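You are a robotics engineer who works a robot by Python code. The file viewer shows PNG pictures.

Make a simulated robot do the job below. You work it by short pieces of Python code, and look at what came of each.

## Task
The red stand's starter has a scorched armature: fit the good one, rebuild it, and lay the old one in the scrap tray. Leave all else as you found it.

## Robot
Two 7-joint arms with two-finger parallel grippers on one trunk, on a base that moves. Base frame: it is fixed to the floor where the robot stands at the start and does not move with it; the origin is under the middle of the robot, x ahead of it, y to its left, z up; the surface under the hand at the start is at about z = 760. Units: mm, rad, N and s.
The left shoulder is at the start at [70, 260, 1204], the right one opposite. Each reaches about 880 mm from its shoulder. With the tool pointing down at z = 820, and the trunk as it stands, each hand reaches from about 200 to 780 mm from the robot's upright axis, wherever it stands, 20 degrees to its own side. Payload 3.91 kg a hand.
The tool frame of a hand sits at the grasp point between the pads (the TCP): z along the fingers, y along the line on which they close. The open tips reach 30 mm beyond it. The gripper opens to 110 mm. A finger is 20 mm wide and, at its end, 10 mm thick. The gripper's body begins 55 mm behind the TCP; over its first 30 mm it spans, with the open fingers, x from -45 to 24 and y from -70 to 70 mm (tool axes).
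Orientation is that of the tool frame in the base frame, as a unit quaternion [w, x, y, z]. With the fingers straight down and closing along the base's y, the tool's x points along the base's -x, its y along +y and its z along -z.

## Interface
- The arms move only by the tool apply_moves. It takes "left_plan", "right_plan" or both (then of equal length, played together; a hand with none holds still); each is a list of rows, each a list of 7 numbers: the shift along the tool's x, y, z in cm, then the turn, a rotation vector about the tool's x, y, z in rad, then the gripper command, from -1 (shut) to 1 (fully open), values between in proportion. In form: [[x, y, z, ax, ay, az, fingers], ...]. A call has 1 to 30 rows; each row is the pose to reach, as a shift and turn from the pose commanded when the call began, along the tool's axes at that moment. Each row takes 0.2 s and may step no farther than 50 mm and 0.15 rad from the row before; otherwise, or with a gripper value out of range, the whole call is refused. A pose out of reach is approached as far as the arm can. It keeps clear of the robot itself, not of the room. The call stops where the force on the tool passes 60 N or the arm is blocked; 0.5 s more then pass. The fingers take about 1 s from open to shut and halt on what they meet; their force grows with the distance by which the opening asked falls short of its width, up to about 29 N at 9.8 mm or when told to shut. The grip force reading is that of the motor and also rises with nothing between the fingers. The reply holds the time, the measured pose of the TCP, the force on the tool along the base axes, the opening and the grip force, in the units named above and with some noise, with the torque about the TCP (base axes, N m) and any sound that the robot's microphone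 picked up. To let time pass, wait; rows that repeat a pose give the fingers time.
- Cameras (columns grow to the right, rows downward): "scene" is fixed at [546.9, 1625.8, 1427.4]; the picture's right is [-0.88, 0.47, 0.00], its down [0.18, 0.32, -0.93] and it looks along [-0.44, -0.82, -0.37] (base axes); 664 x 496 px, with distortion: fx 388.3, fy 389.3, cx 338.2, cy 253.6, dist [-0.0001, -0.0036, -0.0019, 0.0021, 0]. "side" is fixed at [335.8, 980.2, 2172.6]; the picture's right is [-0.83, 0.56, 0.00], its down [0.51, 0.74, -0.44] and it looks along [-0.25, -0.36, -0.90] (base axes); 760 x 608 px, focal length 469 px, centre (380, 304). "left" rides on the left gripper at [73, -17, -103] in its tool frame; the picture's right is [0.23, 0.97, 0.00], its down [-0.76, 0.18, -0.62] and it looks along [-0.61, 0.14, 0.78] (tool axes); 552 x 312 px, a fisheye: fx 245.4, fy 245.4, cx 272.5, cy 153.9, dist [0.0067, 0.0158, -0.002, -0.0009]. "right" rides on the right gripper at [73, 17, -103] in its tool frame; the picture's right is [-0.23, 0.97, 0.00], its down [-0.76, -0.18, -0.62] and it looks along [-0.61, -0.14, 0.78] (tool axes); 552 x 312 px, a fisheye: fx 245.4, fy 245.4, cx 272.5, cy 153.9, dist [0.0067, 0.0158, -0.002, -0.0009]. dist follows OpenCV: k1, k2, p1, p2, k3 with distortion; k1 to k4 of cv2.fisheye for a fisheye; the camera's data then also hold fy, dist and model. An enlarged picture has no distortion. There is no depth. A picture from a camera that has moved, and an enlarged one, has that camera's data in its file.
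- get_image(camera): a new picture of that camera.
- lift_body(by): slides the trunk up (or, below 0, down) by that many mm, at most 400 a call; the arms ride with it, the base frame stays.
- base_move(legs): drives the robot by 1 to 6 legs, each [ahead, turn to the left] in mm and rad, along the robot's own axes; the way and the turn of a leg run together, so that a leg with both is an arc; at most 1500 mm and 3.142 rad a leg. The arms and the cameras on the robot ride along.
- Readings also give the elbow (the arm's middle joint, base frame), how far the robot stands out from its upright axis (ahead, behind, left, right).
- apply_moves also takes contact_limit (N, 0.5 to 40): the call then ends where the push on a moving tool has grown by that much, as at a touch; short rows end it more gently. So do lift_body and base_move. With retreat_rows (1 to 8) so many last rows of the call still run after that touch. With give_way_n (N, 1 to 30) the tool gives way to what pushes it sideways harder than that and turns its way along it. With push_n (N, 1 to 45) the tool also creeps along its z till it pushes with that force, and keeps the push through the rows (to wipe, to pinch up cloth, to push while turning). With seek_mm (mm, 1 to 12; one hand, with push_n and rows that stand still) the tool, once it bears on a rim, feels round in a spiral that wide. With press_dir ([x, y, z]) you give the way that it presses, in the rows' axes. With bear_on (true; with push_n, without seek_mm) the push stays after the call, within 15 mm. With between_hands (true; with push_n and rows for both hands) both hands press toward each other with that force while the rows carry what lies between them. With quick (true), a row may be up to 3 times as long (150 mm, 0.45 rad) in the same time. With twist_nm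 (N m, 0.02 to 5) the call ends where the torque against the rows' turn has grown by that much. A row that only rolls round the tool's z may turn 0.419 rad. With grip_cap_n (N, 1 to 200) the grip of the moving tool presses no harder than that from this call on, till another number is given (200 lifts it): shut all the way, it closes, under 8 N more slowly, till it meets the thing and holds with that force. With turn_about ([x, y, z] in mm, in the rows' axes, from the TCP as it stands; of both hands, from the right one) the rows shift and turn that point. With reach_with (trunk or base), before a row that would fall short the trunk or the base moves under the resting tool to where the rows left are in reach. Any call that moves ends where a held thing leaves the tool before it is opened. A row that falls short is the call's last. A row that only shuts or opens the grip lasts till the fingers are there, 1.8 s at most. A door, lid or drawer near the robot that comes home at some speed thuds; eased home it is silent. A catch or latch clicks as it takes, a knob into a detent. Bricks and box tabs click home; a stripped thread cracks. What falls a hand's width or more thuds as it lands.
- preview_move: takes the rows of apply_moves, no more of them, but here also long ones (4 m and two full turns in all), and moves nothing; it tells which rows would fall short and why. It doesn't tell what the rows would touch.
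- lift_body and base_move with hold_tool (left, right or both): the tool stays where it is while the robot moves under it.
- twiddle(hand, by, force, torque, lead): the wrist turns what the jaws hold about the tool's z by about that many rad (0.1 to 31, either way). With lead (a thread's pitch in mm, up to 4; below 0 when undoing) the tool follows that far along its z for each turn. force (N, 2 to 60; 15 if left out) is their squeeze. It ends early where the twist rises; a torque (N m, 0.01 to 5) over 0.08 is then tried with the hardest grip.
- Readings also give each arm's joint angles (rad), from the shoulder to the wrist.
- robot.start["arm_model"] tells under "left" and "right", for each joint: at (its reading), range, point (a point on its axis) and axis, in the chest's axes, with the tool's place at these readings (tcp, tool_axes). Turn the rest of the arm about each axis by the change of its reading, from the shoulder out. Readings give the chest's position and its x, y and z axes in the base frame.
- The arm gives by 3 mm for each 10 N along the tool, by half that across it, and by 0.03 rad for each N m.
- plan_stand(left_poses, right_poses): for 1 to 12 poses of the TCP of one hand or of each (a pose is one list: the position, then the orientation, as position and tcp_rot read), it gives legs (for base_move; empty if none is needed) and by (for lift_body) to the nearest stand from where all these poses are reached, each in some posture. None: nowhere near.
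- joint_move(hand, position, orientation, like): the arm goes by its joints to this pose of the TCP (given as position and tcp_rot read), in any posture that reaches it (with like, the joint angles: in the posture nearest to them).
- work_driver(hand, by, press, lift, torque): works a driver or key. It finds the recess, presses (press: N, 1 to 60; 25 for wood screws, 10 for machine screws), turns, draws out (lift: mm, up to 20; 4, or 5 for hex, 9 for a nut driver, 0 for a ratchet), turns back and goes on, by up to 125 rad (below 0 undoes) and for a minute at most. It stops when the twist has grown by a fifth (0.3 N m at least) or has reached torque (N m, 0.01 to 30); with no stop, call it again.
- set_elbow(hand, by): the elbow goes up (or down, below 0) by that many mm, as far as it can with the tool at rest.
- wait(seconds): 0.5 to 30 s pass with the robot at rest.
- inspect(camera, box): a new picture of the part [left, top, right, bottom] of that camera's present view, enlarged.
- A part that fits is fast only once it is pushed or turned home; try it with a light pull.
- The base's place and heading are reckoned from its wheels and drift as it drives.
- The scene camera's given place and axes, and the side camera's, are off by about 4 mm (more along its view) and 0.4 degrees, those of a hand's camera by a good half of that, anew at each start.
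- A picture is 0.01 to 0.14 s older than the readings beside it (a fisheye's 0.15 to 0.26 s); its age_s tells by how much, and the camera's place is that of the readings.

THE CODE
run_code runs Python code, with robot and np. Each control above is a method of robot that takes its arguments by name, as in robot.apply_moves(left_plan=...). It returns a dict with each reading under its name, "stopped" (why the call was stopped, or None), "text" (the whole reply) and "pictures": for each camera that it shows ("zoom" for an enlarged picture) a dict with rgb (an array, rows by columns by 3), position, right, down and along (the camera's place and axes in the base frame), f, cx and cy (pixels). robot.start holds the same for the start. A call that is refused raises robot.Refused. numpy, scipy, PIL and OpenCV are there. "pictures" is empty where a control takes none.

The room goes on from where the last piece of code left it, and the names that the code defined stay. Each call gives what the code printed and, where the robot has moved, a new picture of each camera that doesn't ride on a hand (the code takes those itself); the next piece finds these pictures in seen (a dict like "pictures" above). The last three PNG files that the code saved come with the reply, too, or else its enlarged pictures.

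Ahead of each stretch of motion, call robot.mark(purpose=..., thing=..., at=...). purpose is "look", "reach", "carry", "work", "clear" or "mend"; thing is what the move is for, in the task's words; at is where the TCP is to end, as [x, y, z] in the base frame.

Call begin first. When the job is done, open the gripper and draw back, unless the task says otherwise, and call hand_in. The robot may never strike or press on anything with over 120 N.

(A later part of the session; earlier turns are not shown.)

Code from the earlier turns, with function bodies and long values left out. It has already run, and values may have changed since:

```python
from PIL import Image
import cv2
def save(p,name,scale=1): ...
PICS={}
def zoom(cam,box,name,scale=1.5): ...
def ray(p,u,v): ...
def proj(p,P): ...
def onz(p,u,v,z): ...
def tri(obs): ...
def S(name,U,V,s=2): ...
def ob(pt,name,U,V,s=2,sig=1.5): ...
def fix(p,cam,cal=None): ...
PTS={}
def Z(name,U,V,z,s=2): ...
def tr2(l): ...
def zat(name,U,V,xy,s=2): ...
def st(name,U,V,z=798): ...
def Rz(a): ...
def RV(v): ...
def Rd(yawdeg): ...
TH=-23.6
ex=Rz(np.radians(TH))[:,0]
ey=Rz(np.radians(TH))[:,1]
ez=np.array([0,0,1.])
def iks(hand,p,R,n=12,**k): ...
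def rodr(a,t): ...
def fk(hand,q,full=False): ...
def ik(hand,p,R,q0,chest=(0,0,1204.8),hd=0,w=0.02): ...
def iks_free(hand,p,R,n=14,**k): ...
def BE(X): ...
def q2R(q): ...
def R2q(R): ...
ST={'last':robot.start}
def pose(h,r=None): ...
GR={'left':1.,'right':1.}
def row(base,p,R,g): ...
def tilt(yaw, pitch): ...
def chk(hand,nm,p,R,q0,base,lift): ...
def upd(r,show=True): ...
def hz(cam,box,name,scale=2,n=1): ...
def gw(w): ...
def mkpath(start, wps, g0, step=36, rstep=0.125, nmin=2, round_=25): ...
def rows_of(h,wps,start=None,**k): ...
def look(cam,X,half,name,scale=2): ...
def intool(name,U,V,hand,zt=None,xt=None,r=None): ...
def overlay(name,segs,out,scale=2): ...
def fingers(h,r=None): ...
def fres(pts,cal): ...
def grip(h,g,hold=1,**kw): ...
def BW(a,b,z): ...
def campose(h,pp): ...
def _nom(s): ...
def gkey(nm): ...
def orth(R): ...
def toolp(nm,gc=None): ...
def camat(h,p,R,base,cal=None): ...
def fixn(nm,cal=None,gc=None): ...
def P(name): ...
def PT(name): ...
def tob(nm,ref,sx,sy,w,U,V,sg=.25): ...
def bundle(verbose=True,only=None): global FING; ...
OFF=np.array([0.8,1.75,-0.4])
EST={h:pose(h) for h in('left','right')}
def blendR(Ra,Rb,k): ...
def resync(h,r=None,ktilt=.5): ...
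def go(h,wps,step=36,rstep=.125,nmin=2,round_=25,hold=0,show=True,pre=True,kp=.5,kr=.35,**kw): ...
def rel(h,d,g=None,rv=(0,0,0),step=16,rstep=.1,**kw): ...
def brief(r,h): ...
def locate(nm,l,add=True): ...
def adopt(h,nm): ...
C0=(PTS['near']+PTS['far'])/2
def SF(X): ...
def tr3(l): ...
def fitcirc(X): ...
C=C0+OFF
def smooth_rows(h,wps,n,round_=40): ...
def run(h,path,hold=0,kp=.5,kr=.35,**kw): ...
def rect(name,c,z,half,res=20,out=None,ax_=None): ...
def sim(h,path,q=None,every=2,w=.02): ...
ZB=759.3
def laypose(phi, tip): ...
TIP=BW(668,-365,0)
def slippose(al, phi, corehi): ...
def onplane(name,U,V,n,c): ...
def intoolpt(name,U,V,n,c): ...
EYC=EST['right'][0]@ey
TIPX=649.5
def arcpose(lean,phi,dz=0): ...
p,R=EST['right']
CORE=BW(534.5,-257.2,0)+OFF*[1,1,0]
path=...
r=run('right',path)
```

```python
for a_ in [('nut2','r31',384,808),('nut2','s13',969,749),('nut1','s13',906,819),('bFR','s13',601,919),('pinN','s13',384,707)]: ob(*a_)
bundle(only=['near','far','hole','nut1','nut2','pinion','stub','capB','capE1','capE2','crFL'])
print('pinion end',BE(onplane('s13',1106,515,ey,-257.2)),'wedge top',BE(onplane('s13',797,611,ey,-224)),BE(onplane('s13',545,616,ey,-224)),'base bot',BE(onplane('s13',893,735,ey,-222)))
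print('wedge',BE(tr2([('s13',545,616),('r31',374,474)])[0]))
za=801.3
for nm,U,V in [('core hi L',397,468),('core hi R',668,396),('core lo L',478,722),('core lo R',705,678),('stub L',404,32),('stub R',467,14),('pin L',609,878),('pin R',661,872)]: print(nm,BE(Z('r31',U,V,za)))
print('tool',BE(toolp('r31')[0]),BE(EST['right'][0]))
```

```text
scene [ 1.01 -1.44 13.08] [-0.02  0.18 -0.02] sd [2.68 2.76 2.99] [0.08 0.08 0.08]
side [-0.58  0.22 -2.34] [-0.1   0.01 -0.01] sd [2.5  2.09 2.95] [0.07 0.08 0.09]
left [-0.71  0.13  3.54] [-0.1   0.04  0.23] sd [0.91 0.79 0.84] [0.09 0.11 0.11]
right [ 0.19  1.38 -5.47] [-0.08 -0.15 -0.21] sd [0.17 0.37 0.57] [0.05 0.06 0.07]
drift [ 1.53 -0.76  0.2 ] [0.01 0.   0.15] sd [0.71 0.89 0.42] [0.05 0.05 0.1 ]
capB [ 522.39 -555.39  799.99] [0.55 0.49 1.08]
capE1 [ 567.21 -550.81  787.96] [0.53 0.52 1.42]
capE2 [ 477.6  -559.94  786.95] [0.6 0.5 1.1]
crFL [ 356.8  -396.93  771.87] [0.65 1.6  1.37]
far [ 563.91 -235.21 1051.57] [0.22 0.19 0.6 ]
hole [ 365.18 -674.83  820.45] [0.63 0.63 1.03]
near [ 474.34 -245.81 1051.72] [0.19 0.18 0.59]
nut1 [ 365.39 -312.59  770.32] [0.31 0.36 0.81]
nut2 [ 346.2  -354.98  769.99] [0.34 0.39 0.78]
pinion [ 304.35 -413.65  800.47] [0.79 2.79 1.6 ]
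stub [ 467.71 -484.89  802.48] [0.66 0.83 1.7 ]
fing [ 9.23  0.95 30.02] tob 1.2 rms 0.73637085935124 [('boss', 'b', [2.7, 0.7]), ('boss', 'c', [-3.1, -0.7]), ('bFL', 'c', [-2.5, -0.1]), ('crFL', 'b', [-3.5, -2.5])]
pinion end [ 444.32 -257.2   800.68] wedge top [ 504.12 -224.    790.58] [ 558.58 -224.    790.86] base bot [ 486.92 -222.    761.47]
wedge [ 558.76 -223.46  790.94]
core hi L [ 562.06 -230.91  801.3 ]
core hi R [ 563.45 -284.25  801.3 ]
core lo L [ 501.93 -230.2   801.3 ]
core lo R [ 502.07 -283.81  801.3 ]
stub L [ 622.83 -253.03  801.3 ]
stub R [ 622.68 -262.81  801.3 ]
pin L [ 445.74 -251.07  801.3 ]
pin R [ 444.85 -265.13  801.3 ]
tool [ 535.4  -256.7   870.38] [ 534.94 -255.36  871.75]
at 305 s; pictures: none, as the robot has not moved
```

```python
adopt('right','r31')
r=go('right',[(BW(534.5,-257.5,823.2)+OFF,Rd(TH+180),gw(68))],step=16)
assert r['stopped'] is None and abs(r['right_ft_force'][2])<3
r=grip('right',-1)
look('right',BW(545,-257,800),130,'r32'); look('scene',CORE+[0,0,810],22,'s8')
def Rside(psi,up=90):  # tool x (commutator) raised by 'up' degrees, heading psi in the bench's axes
    return tilt(TH+180+psi,-up)
def holdpose(X,R): return np.array(X,float)-R@np.array([0,0,22.3])
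for psi in(30,50,70):
    print('psi',psi)
    wp=[(EST['right'][0]+[0,0,70],Rd(TH+180),-1),(BW(560,-235,1010),Rside(psi*.4,25),-1),(holdpose(BW(571,-140,1120),Rside(psi*.8,70)),Rside(psi*.8,70),-1),(holdpose([C[0],C[1],1128],Rside(psi)),Rside(psi),-1)]
    path=smooth_rows('right',wp,24); sim('right',path,every=4,w=.004)
    sim('left',[(np.array([C[0],C[1],z]),Rd(psi-23.6+90),1) for z in(1260,1215,1042)],q=np.array([2.1,-.1,-2,1.5,-1.05,.6,-.5]),every=1,w=.004)
```

```text
est-pic [0.12 1.42 1.37] [ 0.15 -0.53 -2.5 ]
right [ 386.6 -448.1  823.5] z [-0.002, 0.002, -1.0] yaw 156.3 F [0.4, -0.2, -0.5] T [0.01, 0.02, -0.01] w 68.0 gf 0.0 q [1.17, 0.69, -1.95, 1.66, -0.96, -0.36, -0.65] t 305.7
right [ 384.8 -448.3  823. ] z [-0.005, -0.003, -1.0] yaw 156.2 F [-2.2, -2.8, 0.0] T [-0.01, 0.0, -0.01] w 53.7 gf 28.5 q [1.17, 0.69, -1.95, 1.66, -0.96, -0.36, -0.65] t 306.9
psi 30
0 [ 534. -256.  826.] [ 1.1   0.72 -1.81  1.66 -1.04 -0.4  -0.68] e0.0 m0.43 j5 elb [ 444. -440. 1208.] wr [ 534. -256. 1016.]
4 [ 536. -254.  887.] [ 1.3   0.74 -1.93  1.83 -1.09 -0.33 -0.52] e0.0 m0.38 j5 elb [ 460. -448. 1262.] wr [ 536. -255. 1077.]
8 [ 555. -238.  991.] [ 1.47  0.86 -1.91  2.21 -1.08 -0.62 -0.52] e0.0 m0.30 j4 elb [ 441. -483. 1316.] wr [ 488. -251. 1169.]
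12 [ 556. -196. 1064.] [ 1.35  0.98 -1.74  2.46 -0.85 -1.02 -0.79] e0.0 m0.05 j4 elb [ 406. -511. 1296.] wr [ 428. -239. 1197.]
16 [ 552. -141. 1122.] [ 0.17  0.79 -0.66  2.51 -0.   -1.01 -2.37] e7.6 m0.00 j4 elb [ 248. -470. 1080.] wr [ 395. -215. 1182.]
20 [ 552.  -46. 1128.] [-0.16  0.04 -0.22  2.41 -0.37 -0.71 -2.91] e0.0 m0.09 j7 elb [ 142. -222.  974.] wr [ 386. -138. 1141.]
23 [ 553.  -22. 1128.] [-0.22 -0.24 -0.03  2.36 -0.66 -0.6  -3.  ] e0.1 m0.00 j7 elb [ 125. -125.  987.] wr [ 388. -117. 1128.]
0 [ 572.  -11. 1260.] [ 2.26 -0.16 -1.96  1.55 -1.07  0.69 -0.87] e0.0 m0.24 j2 elb [ 466.  215. 1577.] wr [ 572.  -11. 1450.]
1 [ 572.  -11. 1215.] [ 2.16 -0.17 -1.96  1.58 -1.07  0.57 -0.84] e0.0 m0.24 j2 elb [ 487.  215. 1547.] wr [ 572.  -11. 1405.]
2 [ 572.  -11. 1042.] [ 1.74 -0.19 -2.    1.51 -1.12  0.19 -0.91] e0.0 m0.21 j2 elb [ 537.  205. 1401.] wr [ 572.  -11. 1232.]
psi 50
0 [ 534. -256.  826.] [ 1.1   0.72 -1.81  1.66 -1.04 -0.4  -0.68] e0.0 m0.43 j5 elb [ 444. -440. 1208.] wr [ 534. -256. 1016.]
4 [ 536. -254.  889.] [ 1.31  0.74 -1.94  1.84 -1.09 -0.33 -0.51] e0.0 m0.38 j5 elb [ 461. -448. 1264.] wr [ 536. -254. 1079.]
8 [ 555. -239.  987.] [ 1.42  0.9  -1.85  2.19 -1.05 -0.58 -0.69] e0.0 m0.33 j4 elb [ 429. -493. 1307.] wr [ 493. -259. 1165.]
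12 [ 558. -201. 1059.] [ 1.1   1.1  -1.43  2.4  -0.75 -0.76 -1.21] e0.0 m0.12 j4 elb [ 354. -539. 1268.] wr [ 444. -267. 1196.]
16 [ 555. -151. 1121.] [ 0.48  1.1  -0.91  2.45 -0.19 -0.64 -1.98] e0.0 m0.06 j4 elb [ 281. -541. 1189.] wr [ 419. -264. 1190.]
20 [ 557.  -53. 1128.] [ 0.13  0.6  -0.51  2.34 -0.33 -0.44 -2.4 ] e0.0 m0.18 j4 elb [ 244. -417. 1039.] wr [ 430. -194. 1141.]
23 [ 558.  -28. 1128.] [ 0.31  0.7  -0.9   2.29  0.04 -0.37 -2.49] e0.0 m0.23 j4 elb [ 287. -440. 1068.] wr [ 435. -173. 1128.]
0 [ 572.  -11. 1260.] [ 2.26 -0.16 -1.96  1.55 -1.07  0.69 -0.52] e0.0 m0.24 j2 elb [ 466.  215. 1577.] wr [ 572.  -11. 1450.]
1 [ 572.  -11. 1215.] [ 2.16 -0.17 -1.96  1.58 -1.07  0.57 -0.49] e0.0 m0.24 j2 elb [ 487.  215. 1547.] wr [ 572.  -11. 1405.]
2 [ 572.  -11. 1042.] [ 1.74 -0.19 -2.    1.51 -1.12  0.19 -0.56] e0.0 m0.21 j2 elb [ 537.  205. 1401.] wr [ 572.  -11. 1232.]
psi 70
0 [ 534. -256.  827.] [ 1.1   0.72 -1.81  1.67 -1.04 -0.4  -0.68] e0.0 m0.43 j5 elb [ 444. -441. 1208.] wr [ 534. -256. 1017.]
4 [ 536. -254.  892.] [ 1.31  0.75 -1.93  1.85 -1.09 -0.33 -0.52] e0.0 m0.38 j5 elb [ 460. -450. 1266.] wr [ 534. -255. 1082.]
8 [ 554. -240.  983.] [ 1.39  0.93 -1.8   2.16 -1.04 -0.53 -0.84] e0.0 m0.35 j4 elb [ 421. -500. 1300.] wr [ 497. -266. 1162.]
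12 [ 560. -205. 1056.] [ 1.01  1.14 -1.3   2.32 -0.76 -0.52 -1.43] e0.0 m0.19 j4 elb [ 336. -547. 1263.] wr [ 464. -290. 1196.]
16 [ 559. -159. 1119.] [ 0.52  1.15 -0.81  2.32 -0.42 -0.23 -1.93] e0.0 m0.19 j4 elb [ 281. -551. 1211.] wr [ 458. -302. 1192.]
20 [ 563.  -59. 1128.] [ 0.72  0.95 -1.24  2.18 -0.03 -0.01 -2.16] e0.0 m0.34 j4 elb [ 344. -506. 1177.] wr [ 489. -233. 1142.]
23 [ 564.  -32. 1128.] [ 0.77  0.88 -1.34  2.12  0.06  0.06 -2.2 ] e0.0 m0.39 j4 elb [ 364. -488. 1168.] wr [ 499. -210. 1128.]
0 [ 572.  -11. 1260.] [ 2.26 -0.16 -1.96  1.55 -1.07  0.69 -0.17] e0.0 m0.24 j2 elb [ 466.  215. 1577.] wr [ 572.  -11. 1450.]
1 [ 572.  -11. 1215.] [ 2.16 -0.17 -1.96  1.58 -1.07  0.57 -0.15] e0.0 m0.24 j2 elb [ 487.  215. 1547.] wr [ 572.  -11. 1405.]
2 [ 572.  -11. 1042.] [ 1.74 -0.19 -2.    1.51 -1.12  0.19 -0.21] e0.0 m0.21 j2 elb [ 537.  205. 1401.] wr [ 572.  -11. 1232.]
at 307 s; pictures: scene, side, r32.png, s8.png
```

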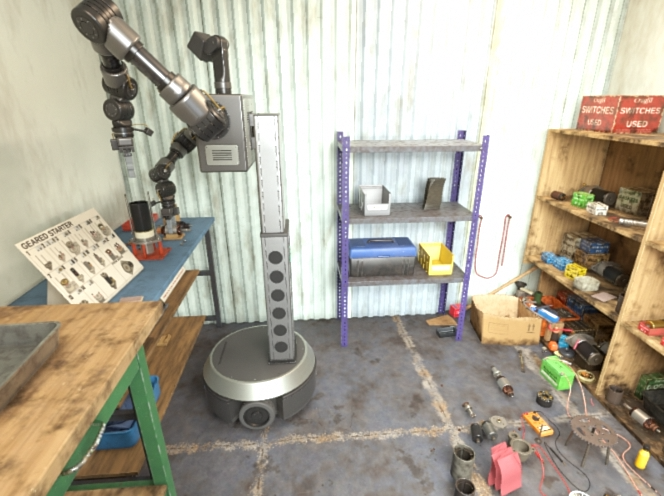

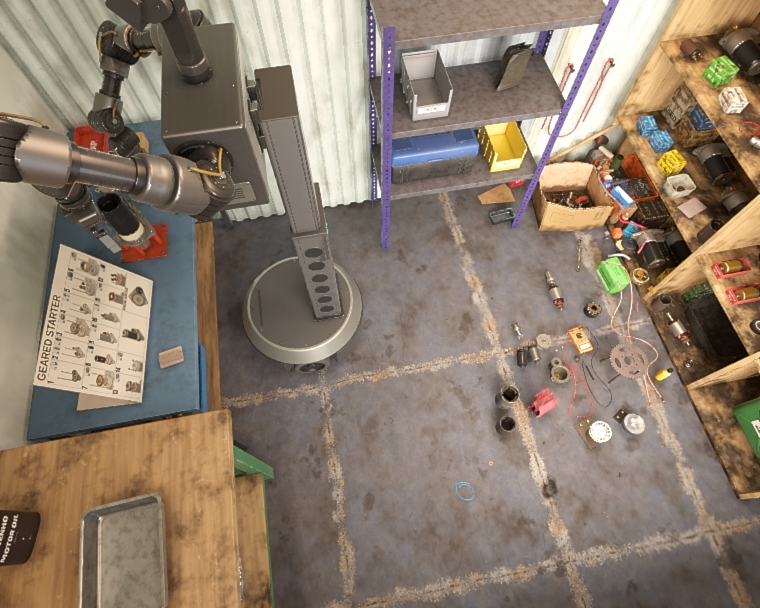

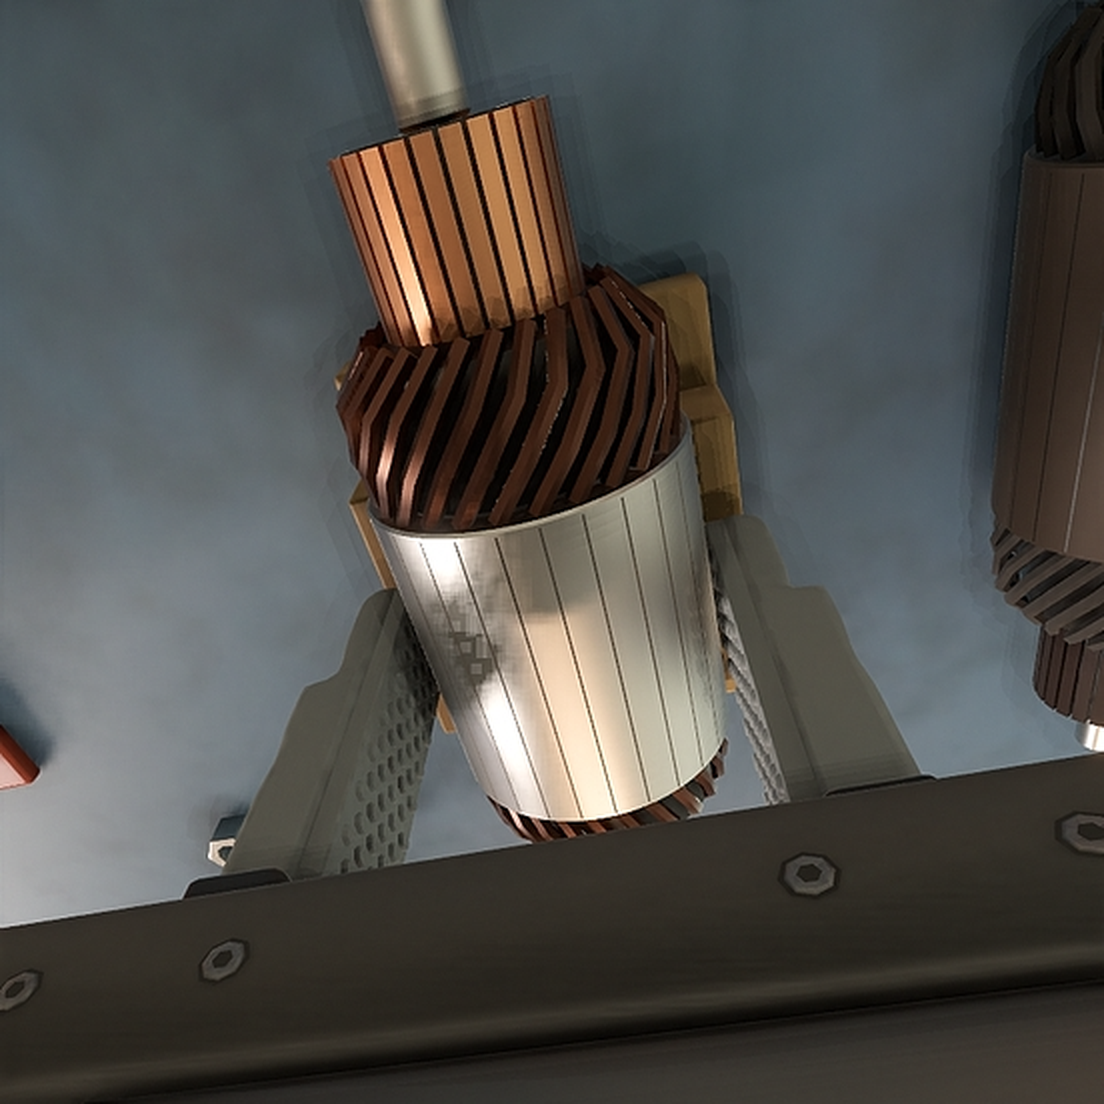

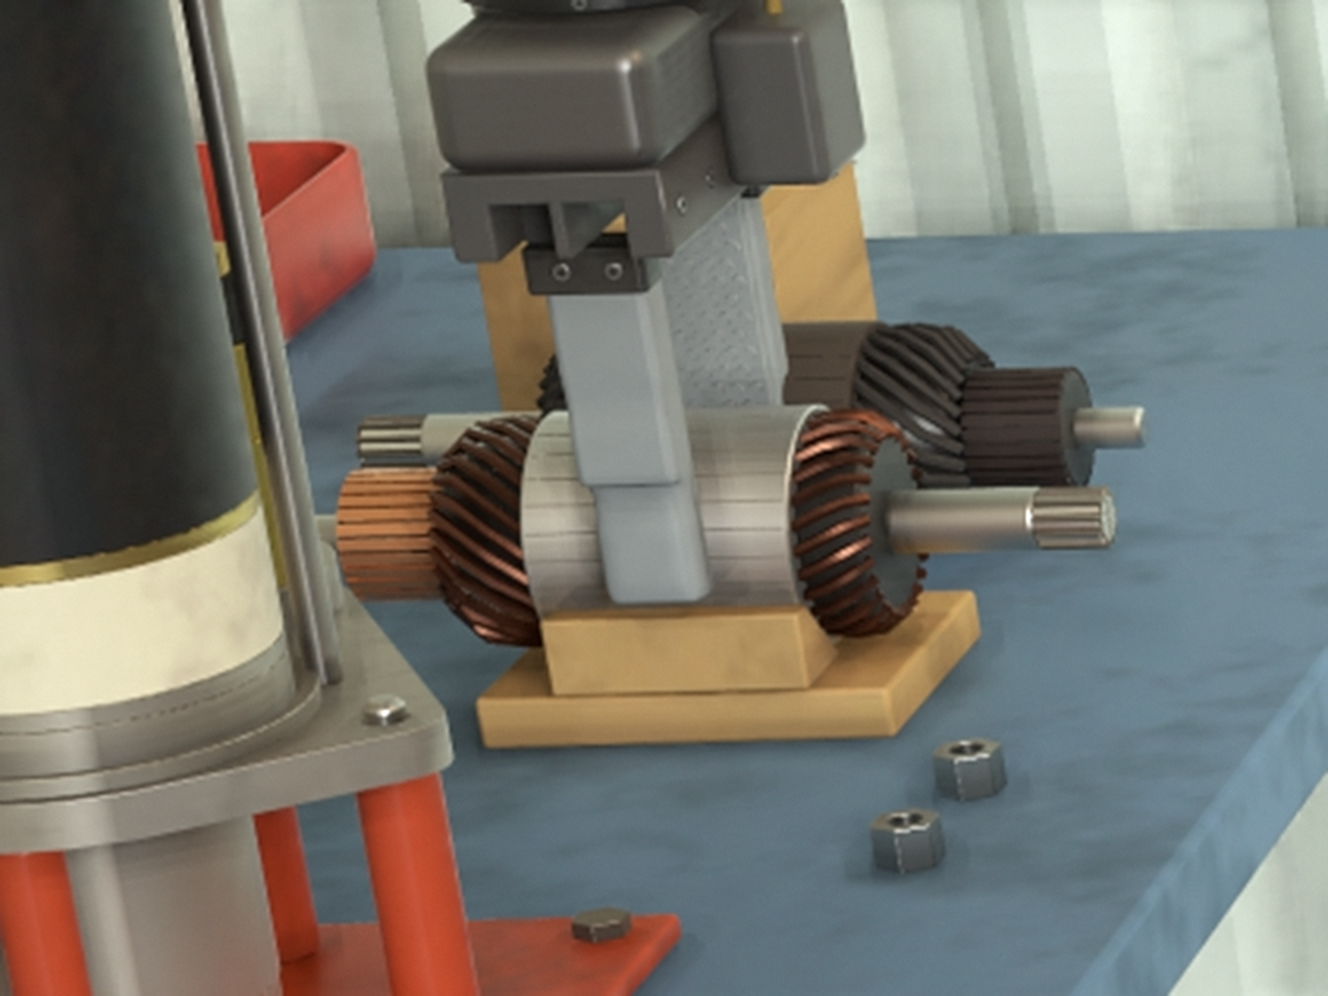

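```python
def run2(pl,pr,kp=.5,kr=.35,**kw):
    rl=[row(EST['left'],*w) for w in pl]; rr=[row(EST['right'],*w) for w in pr]
    pv=robot.preview_move(left_plan=rl,right_plan=rr)['text']
    if 'every row is in reach' not in pv: print('PREVIEW',pv); raise RuntimeError('not in reach')
    r=robot.apply_moves(left_plan=rl,right_plan=rr,**kw); ST['last']=r
    for h,path in(('left',pl),('right',pr)):
        GR[h]=path[-1][2]; p,R=pose(h,r); pe,Re=path[-1][:2]
        if r['stopped'] is None and np.linalg.norm(p-pe)<8: EST[h]=(pe+kp*(p-pe),blendR(Re,R,kr))
        else: EST[h]=(p,R)
        brief(r,h)
    return r
psi=70; YL=psi-23.6+90
wp=[(EST['right'][0]+[0,0,80],Rd(TH+180),-1),(BW(555,-225,1030),Rside(30,12),-1),(holdpose(BW(580,-130,1135),Rside(58,50)),Rside(58,50),-1),(holdpose([C[0],C[1],1135],Rside(psi,80)),Rside(psi,80),-1),(holdpose([C[0],C[1],1128],Rside(psi)),Rside(psi),-1)]
pr=smooth_rows('right',wp,28,round_=35); sim('right',pr,every=3,w=.004)
def clearance(path):
    pts=[(np.array([s-90,0,22.3]),rad) for s,rad in[(0,7),(20,7),(45,24),(61,27),(90,27),(121,27),(140,22),(164,15),(179,5)]]+[(np.array([x,y,z]),0) for x in(-50,24) for y in(-70,0,70) for z in(-55,-115)]+[(np.array([x,y,30]),0) for x in(-10,10) for y in(-38,38)]
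    out=[]
    for p,R,g in path:
        m=1e9
        for v,rad in pts:
            X=p+R@v; d=X-C; dr=np.hypot(d[0],d[1]); m=min(m,np.hypot(max(dr-39,0),max(X[2]-1008,0))-rad)
            for s_ in(PTS['near'],PTS['far']): m=min(m,np.hypot(np.linalg.norm((X-s_)[:2]),max(X[2]-1052,0))-3.5-rad)
        out.append(int(m))
    return out
print(clearance(pr))
pl=smooth_rows('left',[(np.array([525,-40,1280]),Rd(45),gw(80)),(np.array([C[0],C[1],1285]),Rd(YL),gw(48))],28)
sim('left',pl,every=4,w=.004)
print(robot.preview_move(left_plan=[row(EST['left'],*w) for w in pl],right_plan=[row(EST['right'],*w) for w in pr])['text'])
```

```text
0 [ 534. -256.  826.] [ 1.1   0.72 -1.81  1.66 -1.04 -0.4  -0.68] e0.0 m0.43 j5 elb [ 444. -440. 1208.] wr [ 534. -256. 1016.]
3 [ 534. -256.  865.] [ 1.23  0.74 -1.89  1.78 -1.07 -0.36 -0.57] e0.0 m0.39 j5 elb [ 455. -447. 1243.] wr [ 534. -256. 1055.]
6 [ 540. -247.  938.] [ 1.44  0.76 -1.98  1.98 -1.1  -0.32 -0.55] e0.0 m0.36 j5 elb [ 464. -456. 1303.] wr [ 529. -251. 1128.]
9 [ 552. -229. 1012.] [ 1.62  0.8  -1.98  2.15 -1.11 -0.3  -0.73] e0.0 m0.36 j5 elb [ 460. -465. 1356.] wr [ 522. -245. 1199.]
12 [ 560. -200. 1067.] [ 1.62  0.92 -1.82  2.27 -1.03 -0.33 -0.98] e0.0 m0.24 j4 elb [ 429. -498. 1357.] wr [ 504. -252. 1241.]
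15 [ 566. -168. 1115.] [ 1.46  1.04 -1.55  2.33 -0.89 -0.31 -1.28] e0.0 m0.18 j4 elb [ 393. -525. 1330.] wr [ 493. -263. 1262.]
18 [ 570. -125. 1147.] [ 1.16  1.06 -1.24  2.33 -0.7  -0.25 -1.59] e0.0 m0.19 j4 elb [ 372. -531. 1278.] wr [ 493. -260. 1256.]
21 [ 566.  -59. 1141.] [ 0.7   0.89 -0.9   2.25 -0.53 -0.19 -1.95] e0.0 m0.26 j4 elb [ 356. -493. 1168.] wr [ 496. -226. 1198.]
24 [ 564.  -32. 1133.] [ 0.78  0.88 -1.26  2.16 -0.07 -0.02 -2.15] e0.0 m0.35 j4 elb [ 366. -489. 1172.] wr [ 500. -210. 1148.]
27 [ 564.  -32. 1128.] [ 0.77  0.88 -1.34  2.12  0.06  0.06 -2.2 ] e0.0 m0.39 j4 elb [ 364. -488. 1168.] wr [ 499. -210. 1128.]
[136, 136, 136, 136, 135, 132, 127, 122, 124, 122, 123, 116, 110, 107, 100, 97, 98, 95, 81, 61, 41, 28, 22, 25, 26, 24, 23, 23]
0 [ 474.  235. 1201.] [ 2.24  0.49 -1.99  2.42 -1.08  0.33 -2.4 ] e0.0 m0.09 j4 elb [ 453.  458. 1558.] wr [ 474.  235. 1391.]
4 [ 480.  219. 1222.] [ 2.28  0.45 -1.96  2.37 -1.08  0.4  -2.19] e0.0 m0.14 j4 elb [ 449.  445. 1573.] wr [ 480.  219. 1412.]
8 [ 493.  185. 1265.] [ 2.35  0.38 -1.91  2.25 -1.08  0.54 -1.78] e0.0 m0.26 j4 elb [ 438.  417. 1601.] wr [ 493.  185. 1455.]
12 [ 511.  139. 1281.] [ 2.36  0.25 -1.91  2.1  -1.06  0.6  -1.35] e0.0 m0.40 j5 elb [ 443.  372. 1611.] wr [ 511.  139. 1471.]
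16 [ 532.   89. 1282.] [ 2.34  0.12 -1.92  1.93 -1.05  0.63 -0.93] e0.0 m0.41 j5 elb [ 453.  320. 1610.] wr [ 532.   89. 1472.]
20 [ 552.   38. 1284.] [ 2.33 -0.02 -1.94  1.74 -1.05  0.68 -0.54] e0.0 m0.38 j2 elb [ 456.  267. 1603.] wr [ 552.   38. 1474.]
24 [ 568.   -1. 1285.] [ 2.31 -0.14 -1.96  1.56 -1.06  0.74 -0.25] e0.0 m0.26 j2 elb [ 455.  225. 1595.] wr [ 568.   -1. 1475.]
27 [ 572.  -11. 1285.] [ 2.31 -0.17 -1.97  1.52 -1.07  0.75 -0.19] e0.0 m0.23 j2 elb [ 454.  214. 1592.] wr [ 572.  -11. 1475.]
every row is in reach
at 307 s; pictures: scene, side
```

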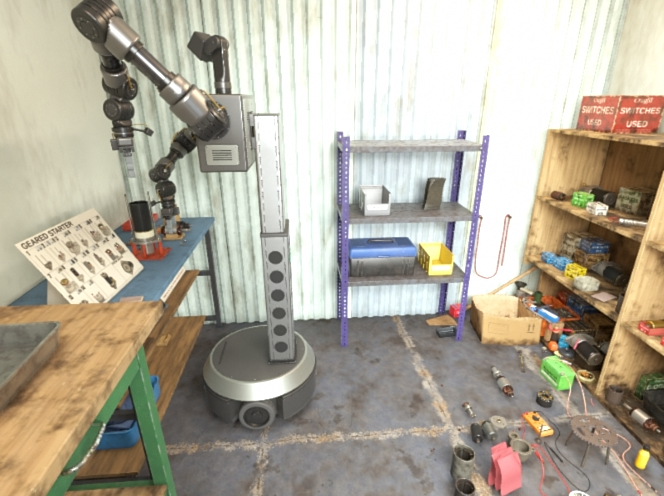

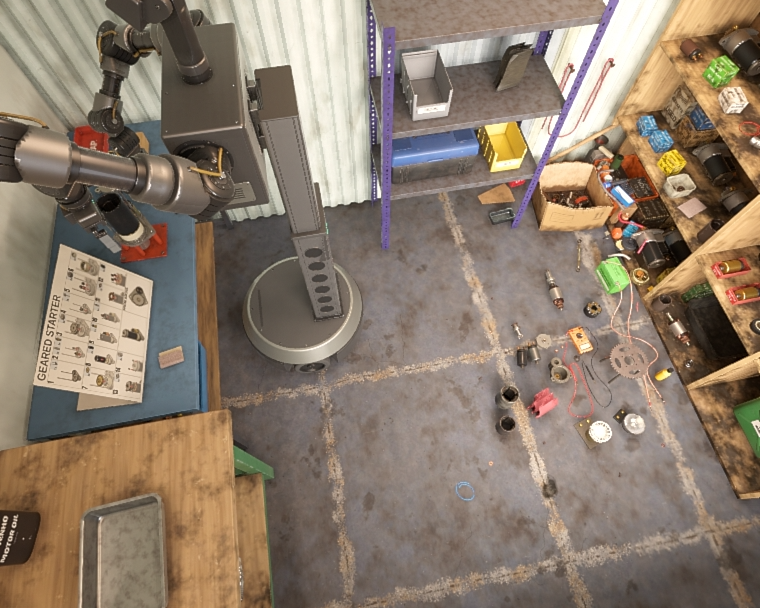

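```python
robot.mark(purpose='carry',thing='the good armature',at=list(pr[-1][0]))
r=run2(pl,pr); print('elbow',BE(np.array(r['right_elbow'])))
look('left',C0+[0,0,100],100,'l7'); look('scene',C0+[0,0,70],40,'s14'); look('scene',C0+[0,0,-5],11,'s15')
```

```text
left [ 519.6 -238.3 1284.7] z [0.004, 0.0, -1.0] yaw 136.2 F [0.3, -0.2, -0.1] T [-0.01, 0.0, -0.04] w 48.0 gf 0.2 q [2.31, -0.17, -1.97, 1.51, -1.07, 0.76, -0.2] t 313.6
right [ 503.7 -255.8 1129.1] z [0.694, 0.72, -0.006] yaw -143.0 F [-0.4, -0.6, -10.0] T [-0.18, 0.15, 0.04] w 53.7 gf 28.8 q [0.92, 0.9, -1.56, 2.13, 0.2, 0.04, -2.17] t 313.6
elbow [ 381.06 -493.3  1194.7 ]
at 314 s; pictures: scene, side, l7.png, s14.png, s15.png
```

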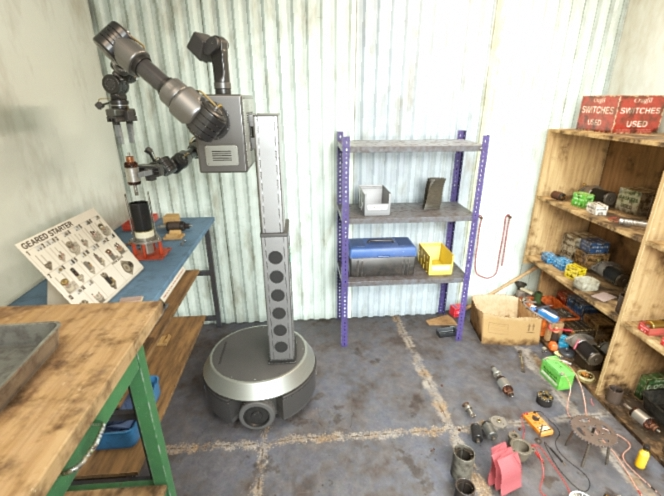

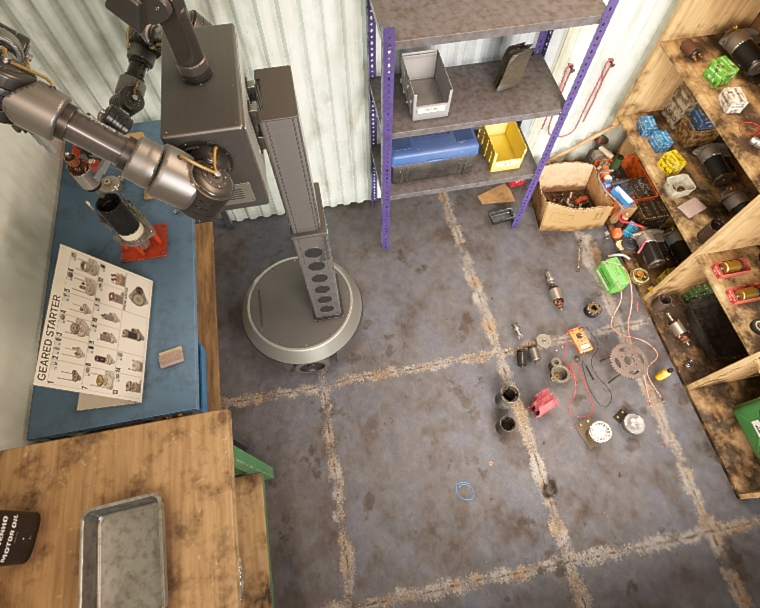

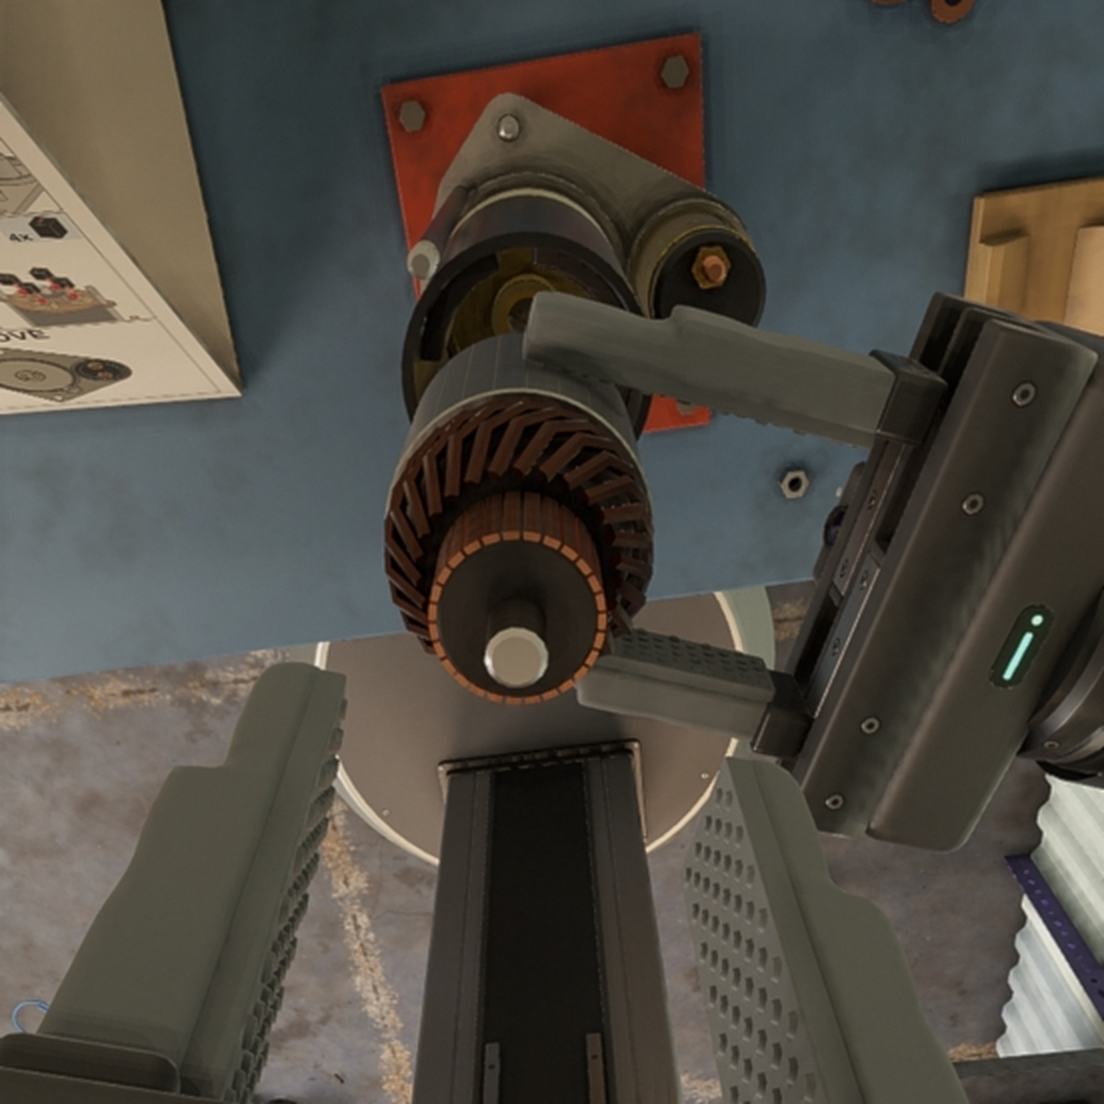

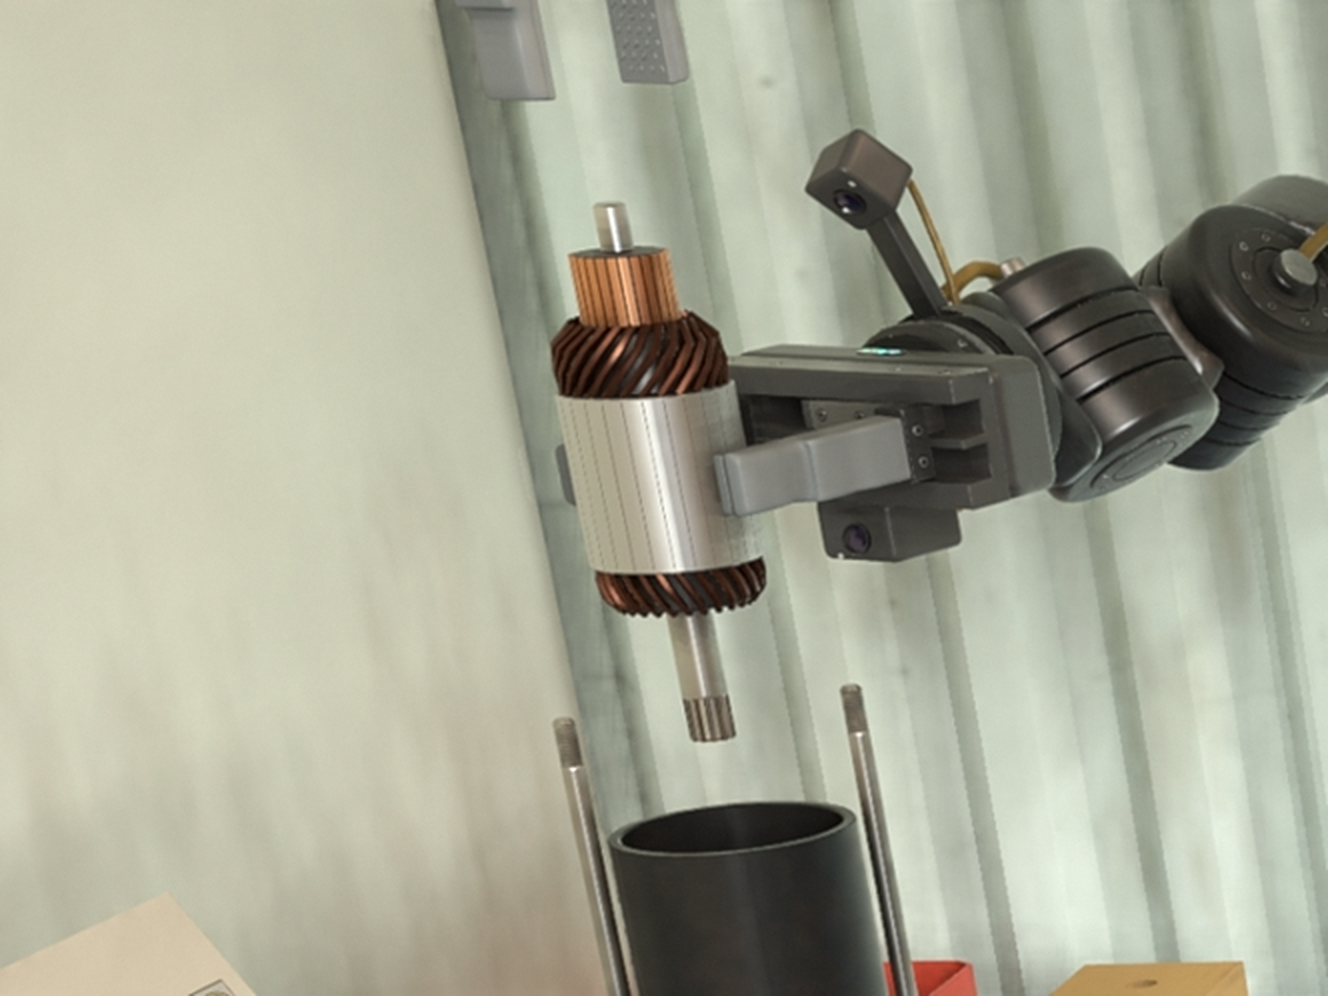

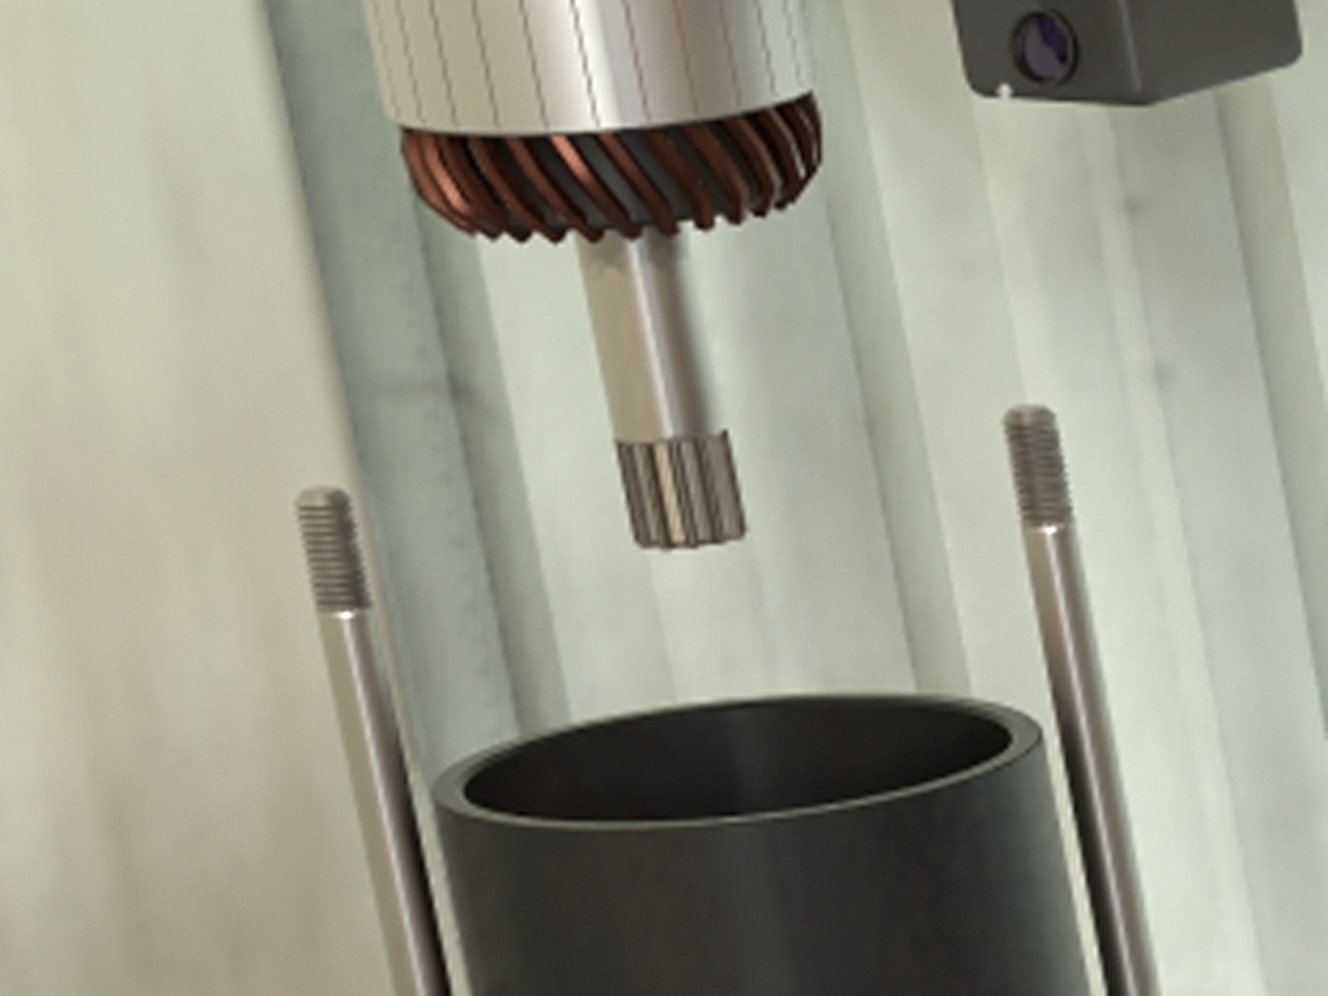

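```python
for a_ in [('far','l7',421,265),('pinF','l7',508,127),('bBL','l7',412,116),('bBR','l7',675,72),('tF','l7',714,270),('nut1','l7',793,484),('gstub','l7',516,657),('gstub','s14',609,205)]: ob(*a_)
tob('l7','l7',1,-1,48,346,677); tob('l7','l7',1,1,48,720,757)
look('side',C0+[0,0,110],36,'d4'); look('right',C0+[0,0,130],110,'r33')
bundle(only=['near','far','gstub'])
t,R=toolp('l7'); print('left tool',t,R[:,2]*1e3,'stub in tool',R.T@(PTS['gstub']-t),'vs axis',PTS['gstub']-C0)
for nm,a_,b_ in [('s14',(594,208),(625,205)),('s14',(571,262),(668,252)),('s14',(555,400),(735,382)),('s15',(387,115),(818,88)),('s15',(635,543),(747,533))]: print(zat(nm,*a_,C0),zat(nm,*b_,C0))
# tooth phase: old and new pinion side by side, on the plane through the axis
def strip(name,z0,off):
    p_=P(name); d=C0-p_['position']; d[2]=0; d/=np.linalg.norm(d); n=np.array([-d[1],d[0],0])
    g=np.linspace(9,-9,540); zz=np.linspace(z0+16,z0-3,380); A,Zz=np.meshgrid(g+off,zz); X=np.array([C0[0],C0[1],0])+A.reshape(-1,1)*n+Zz.reshape(-1,1)*ez
    uv=proj(p_,X).astype(np.float32).reshape(380,540,2); return cv2.remap(PICS[name]['rgb'],uv[...,0],uv[...,1],cv2.INTER_CUBIC)
Image.fromarray(np.vstack([strip('s10',1036,0.1),strip('s15',1039,0.8)])).save('teeth.png')
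```

```text
scene [ 2.65 -1.11 12.41] [-0.    0.15 -0.04] sd [2.67 2.71 2.72] [0.07 0.07 0.07]
side [ 0.77  0.36 -3.35] [-0.09 -0.   -0.04] sd [2.45 2.04 2.81] [0.07 0.08 0.09]
left [ 0.89 -0.07  2.26] [-0.13  0.12  0.06] sd [0.29 0.42 0.64] [0.08 0.08 0.06]
right [ 0.1   1.43 -5.81] [-0.1  -0.11 -0.25] sd [0.17 0.36 0.53] [0.05 0.06 0.07]
drift [ 1.51 -1.04  0.16] [0.01 0.01 0.16] sd [0.71 0.87 0.42] [0.05 0.05 0.1 ]
far [ 563.93 -234.95 1051.58] [0.18 0.18 0.59]
gstub [ 520.72 -238.67 1218.31] [0.39 0.58 0.76]
near [ 474.16 -245.73 1051.79] [0.17 0.18 0.58]
fing [ 9.18  0.98 30.06] tob 1.1 rms 0.7368948656429486 [('boss', 'b', [2.8, 0.7]), ('boss', 'c', [-3.1, -0.6]), ('crFL', 'b', [-3.4, -2.7])]
left tool [ 519.21 -238.92 1285.51] [    0.09    -1.13 -1000.  ] stub in tool [ 0.87 -1.28 67.19] vs axis [  1.8    1.83 166.54]
(np.float64(1217.6), 6.0) (np.float64(1218.0), -3.3)
(np.float64(1200.7), 15.7) (np.float64(1202.2), -13.3)
(np.float64(1156.5), 28.4) (np.float64(1158.5), -26.0)
(np.float64(1101.1), 27.9) (np.float64(1100.0), -25.4)
(np.float64(1039.3), 8.0) (np.float64(1039.2), -6.1)
at 314 s; pictures: d4.png, r33.png, teeth.png
```

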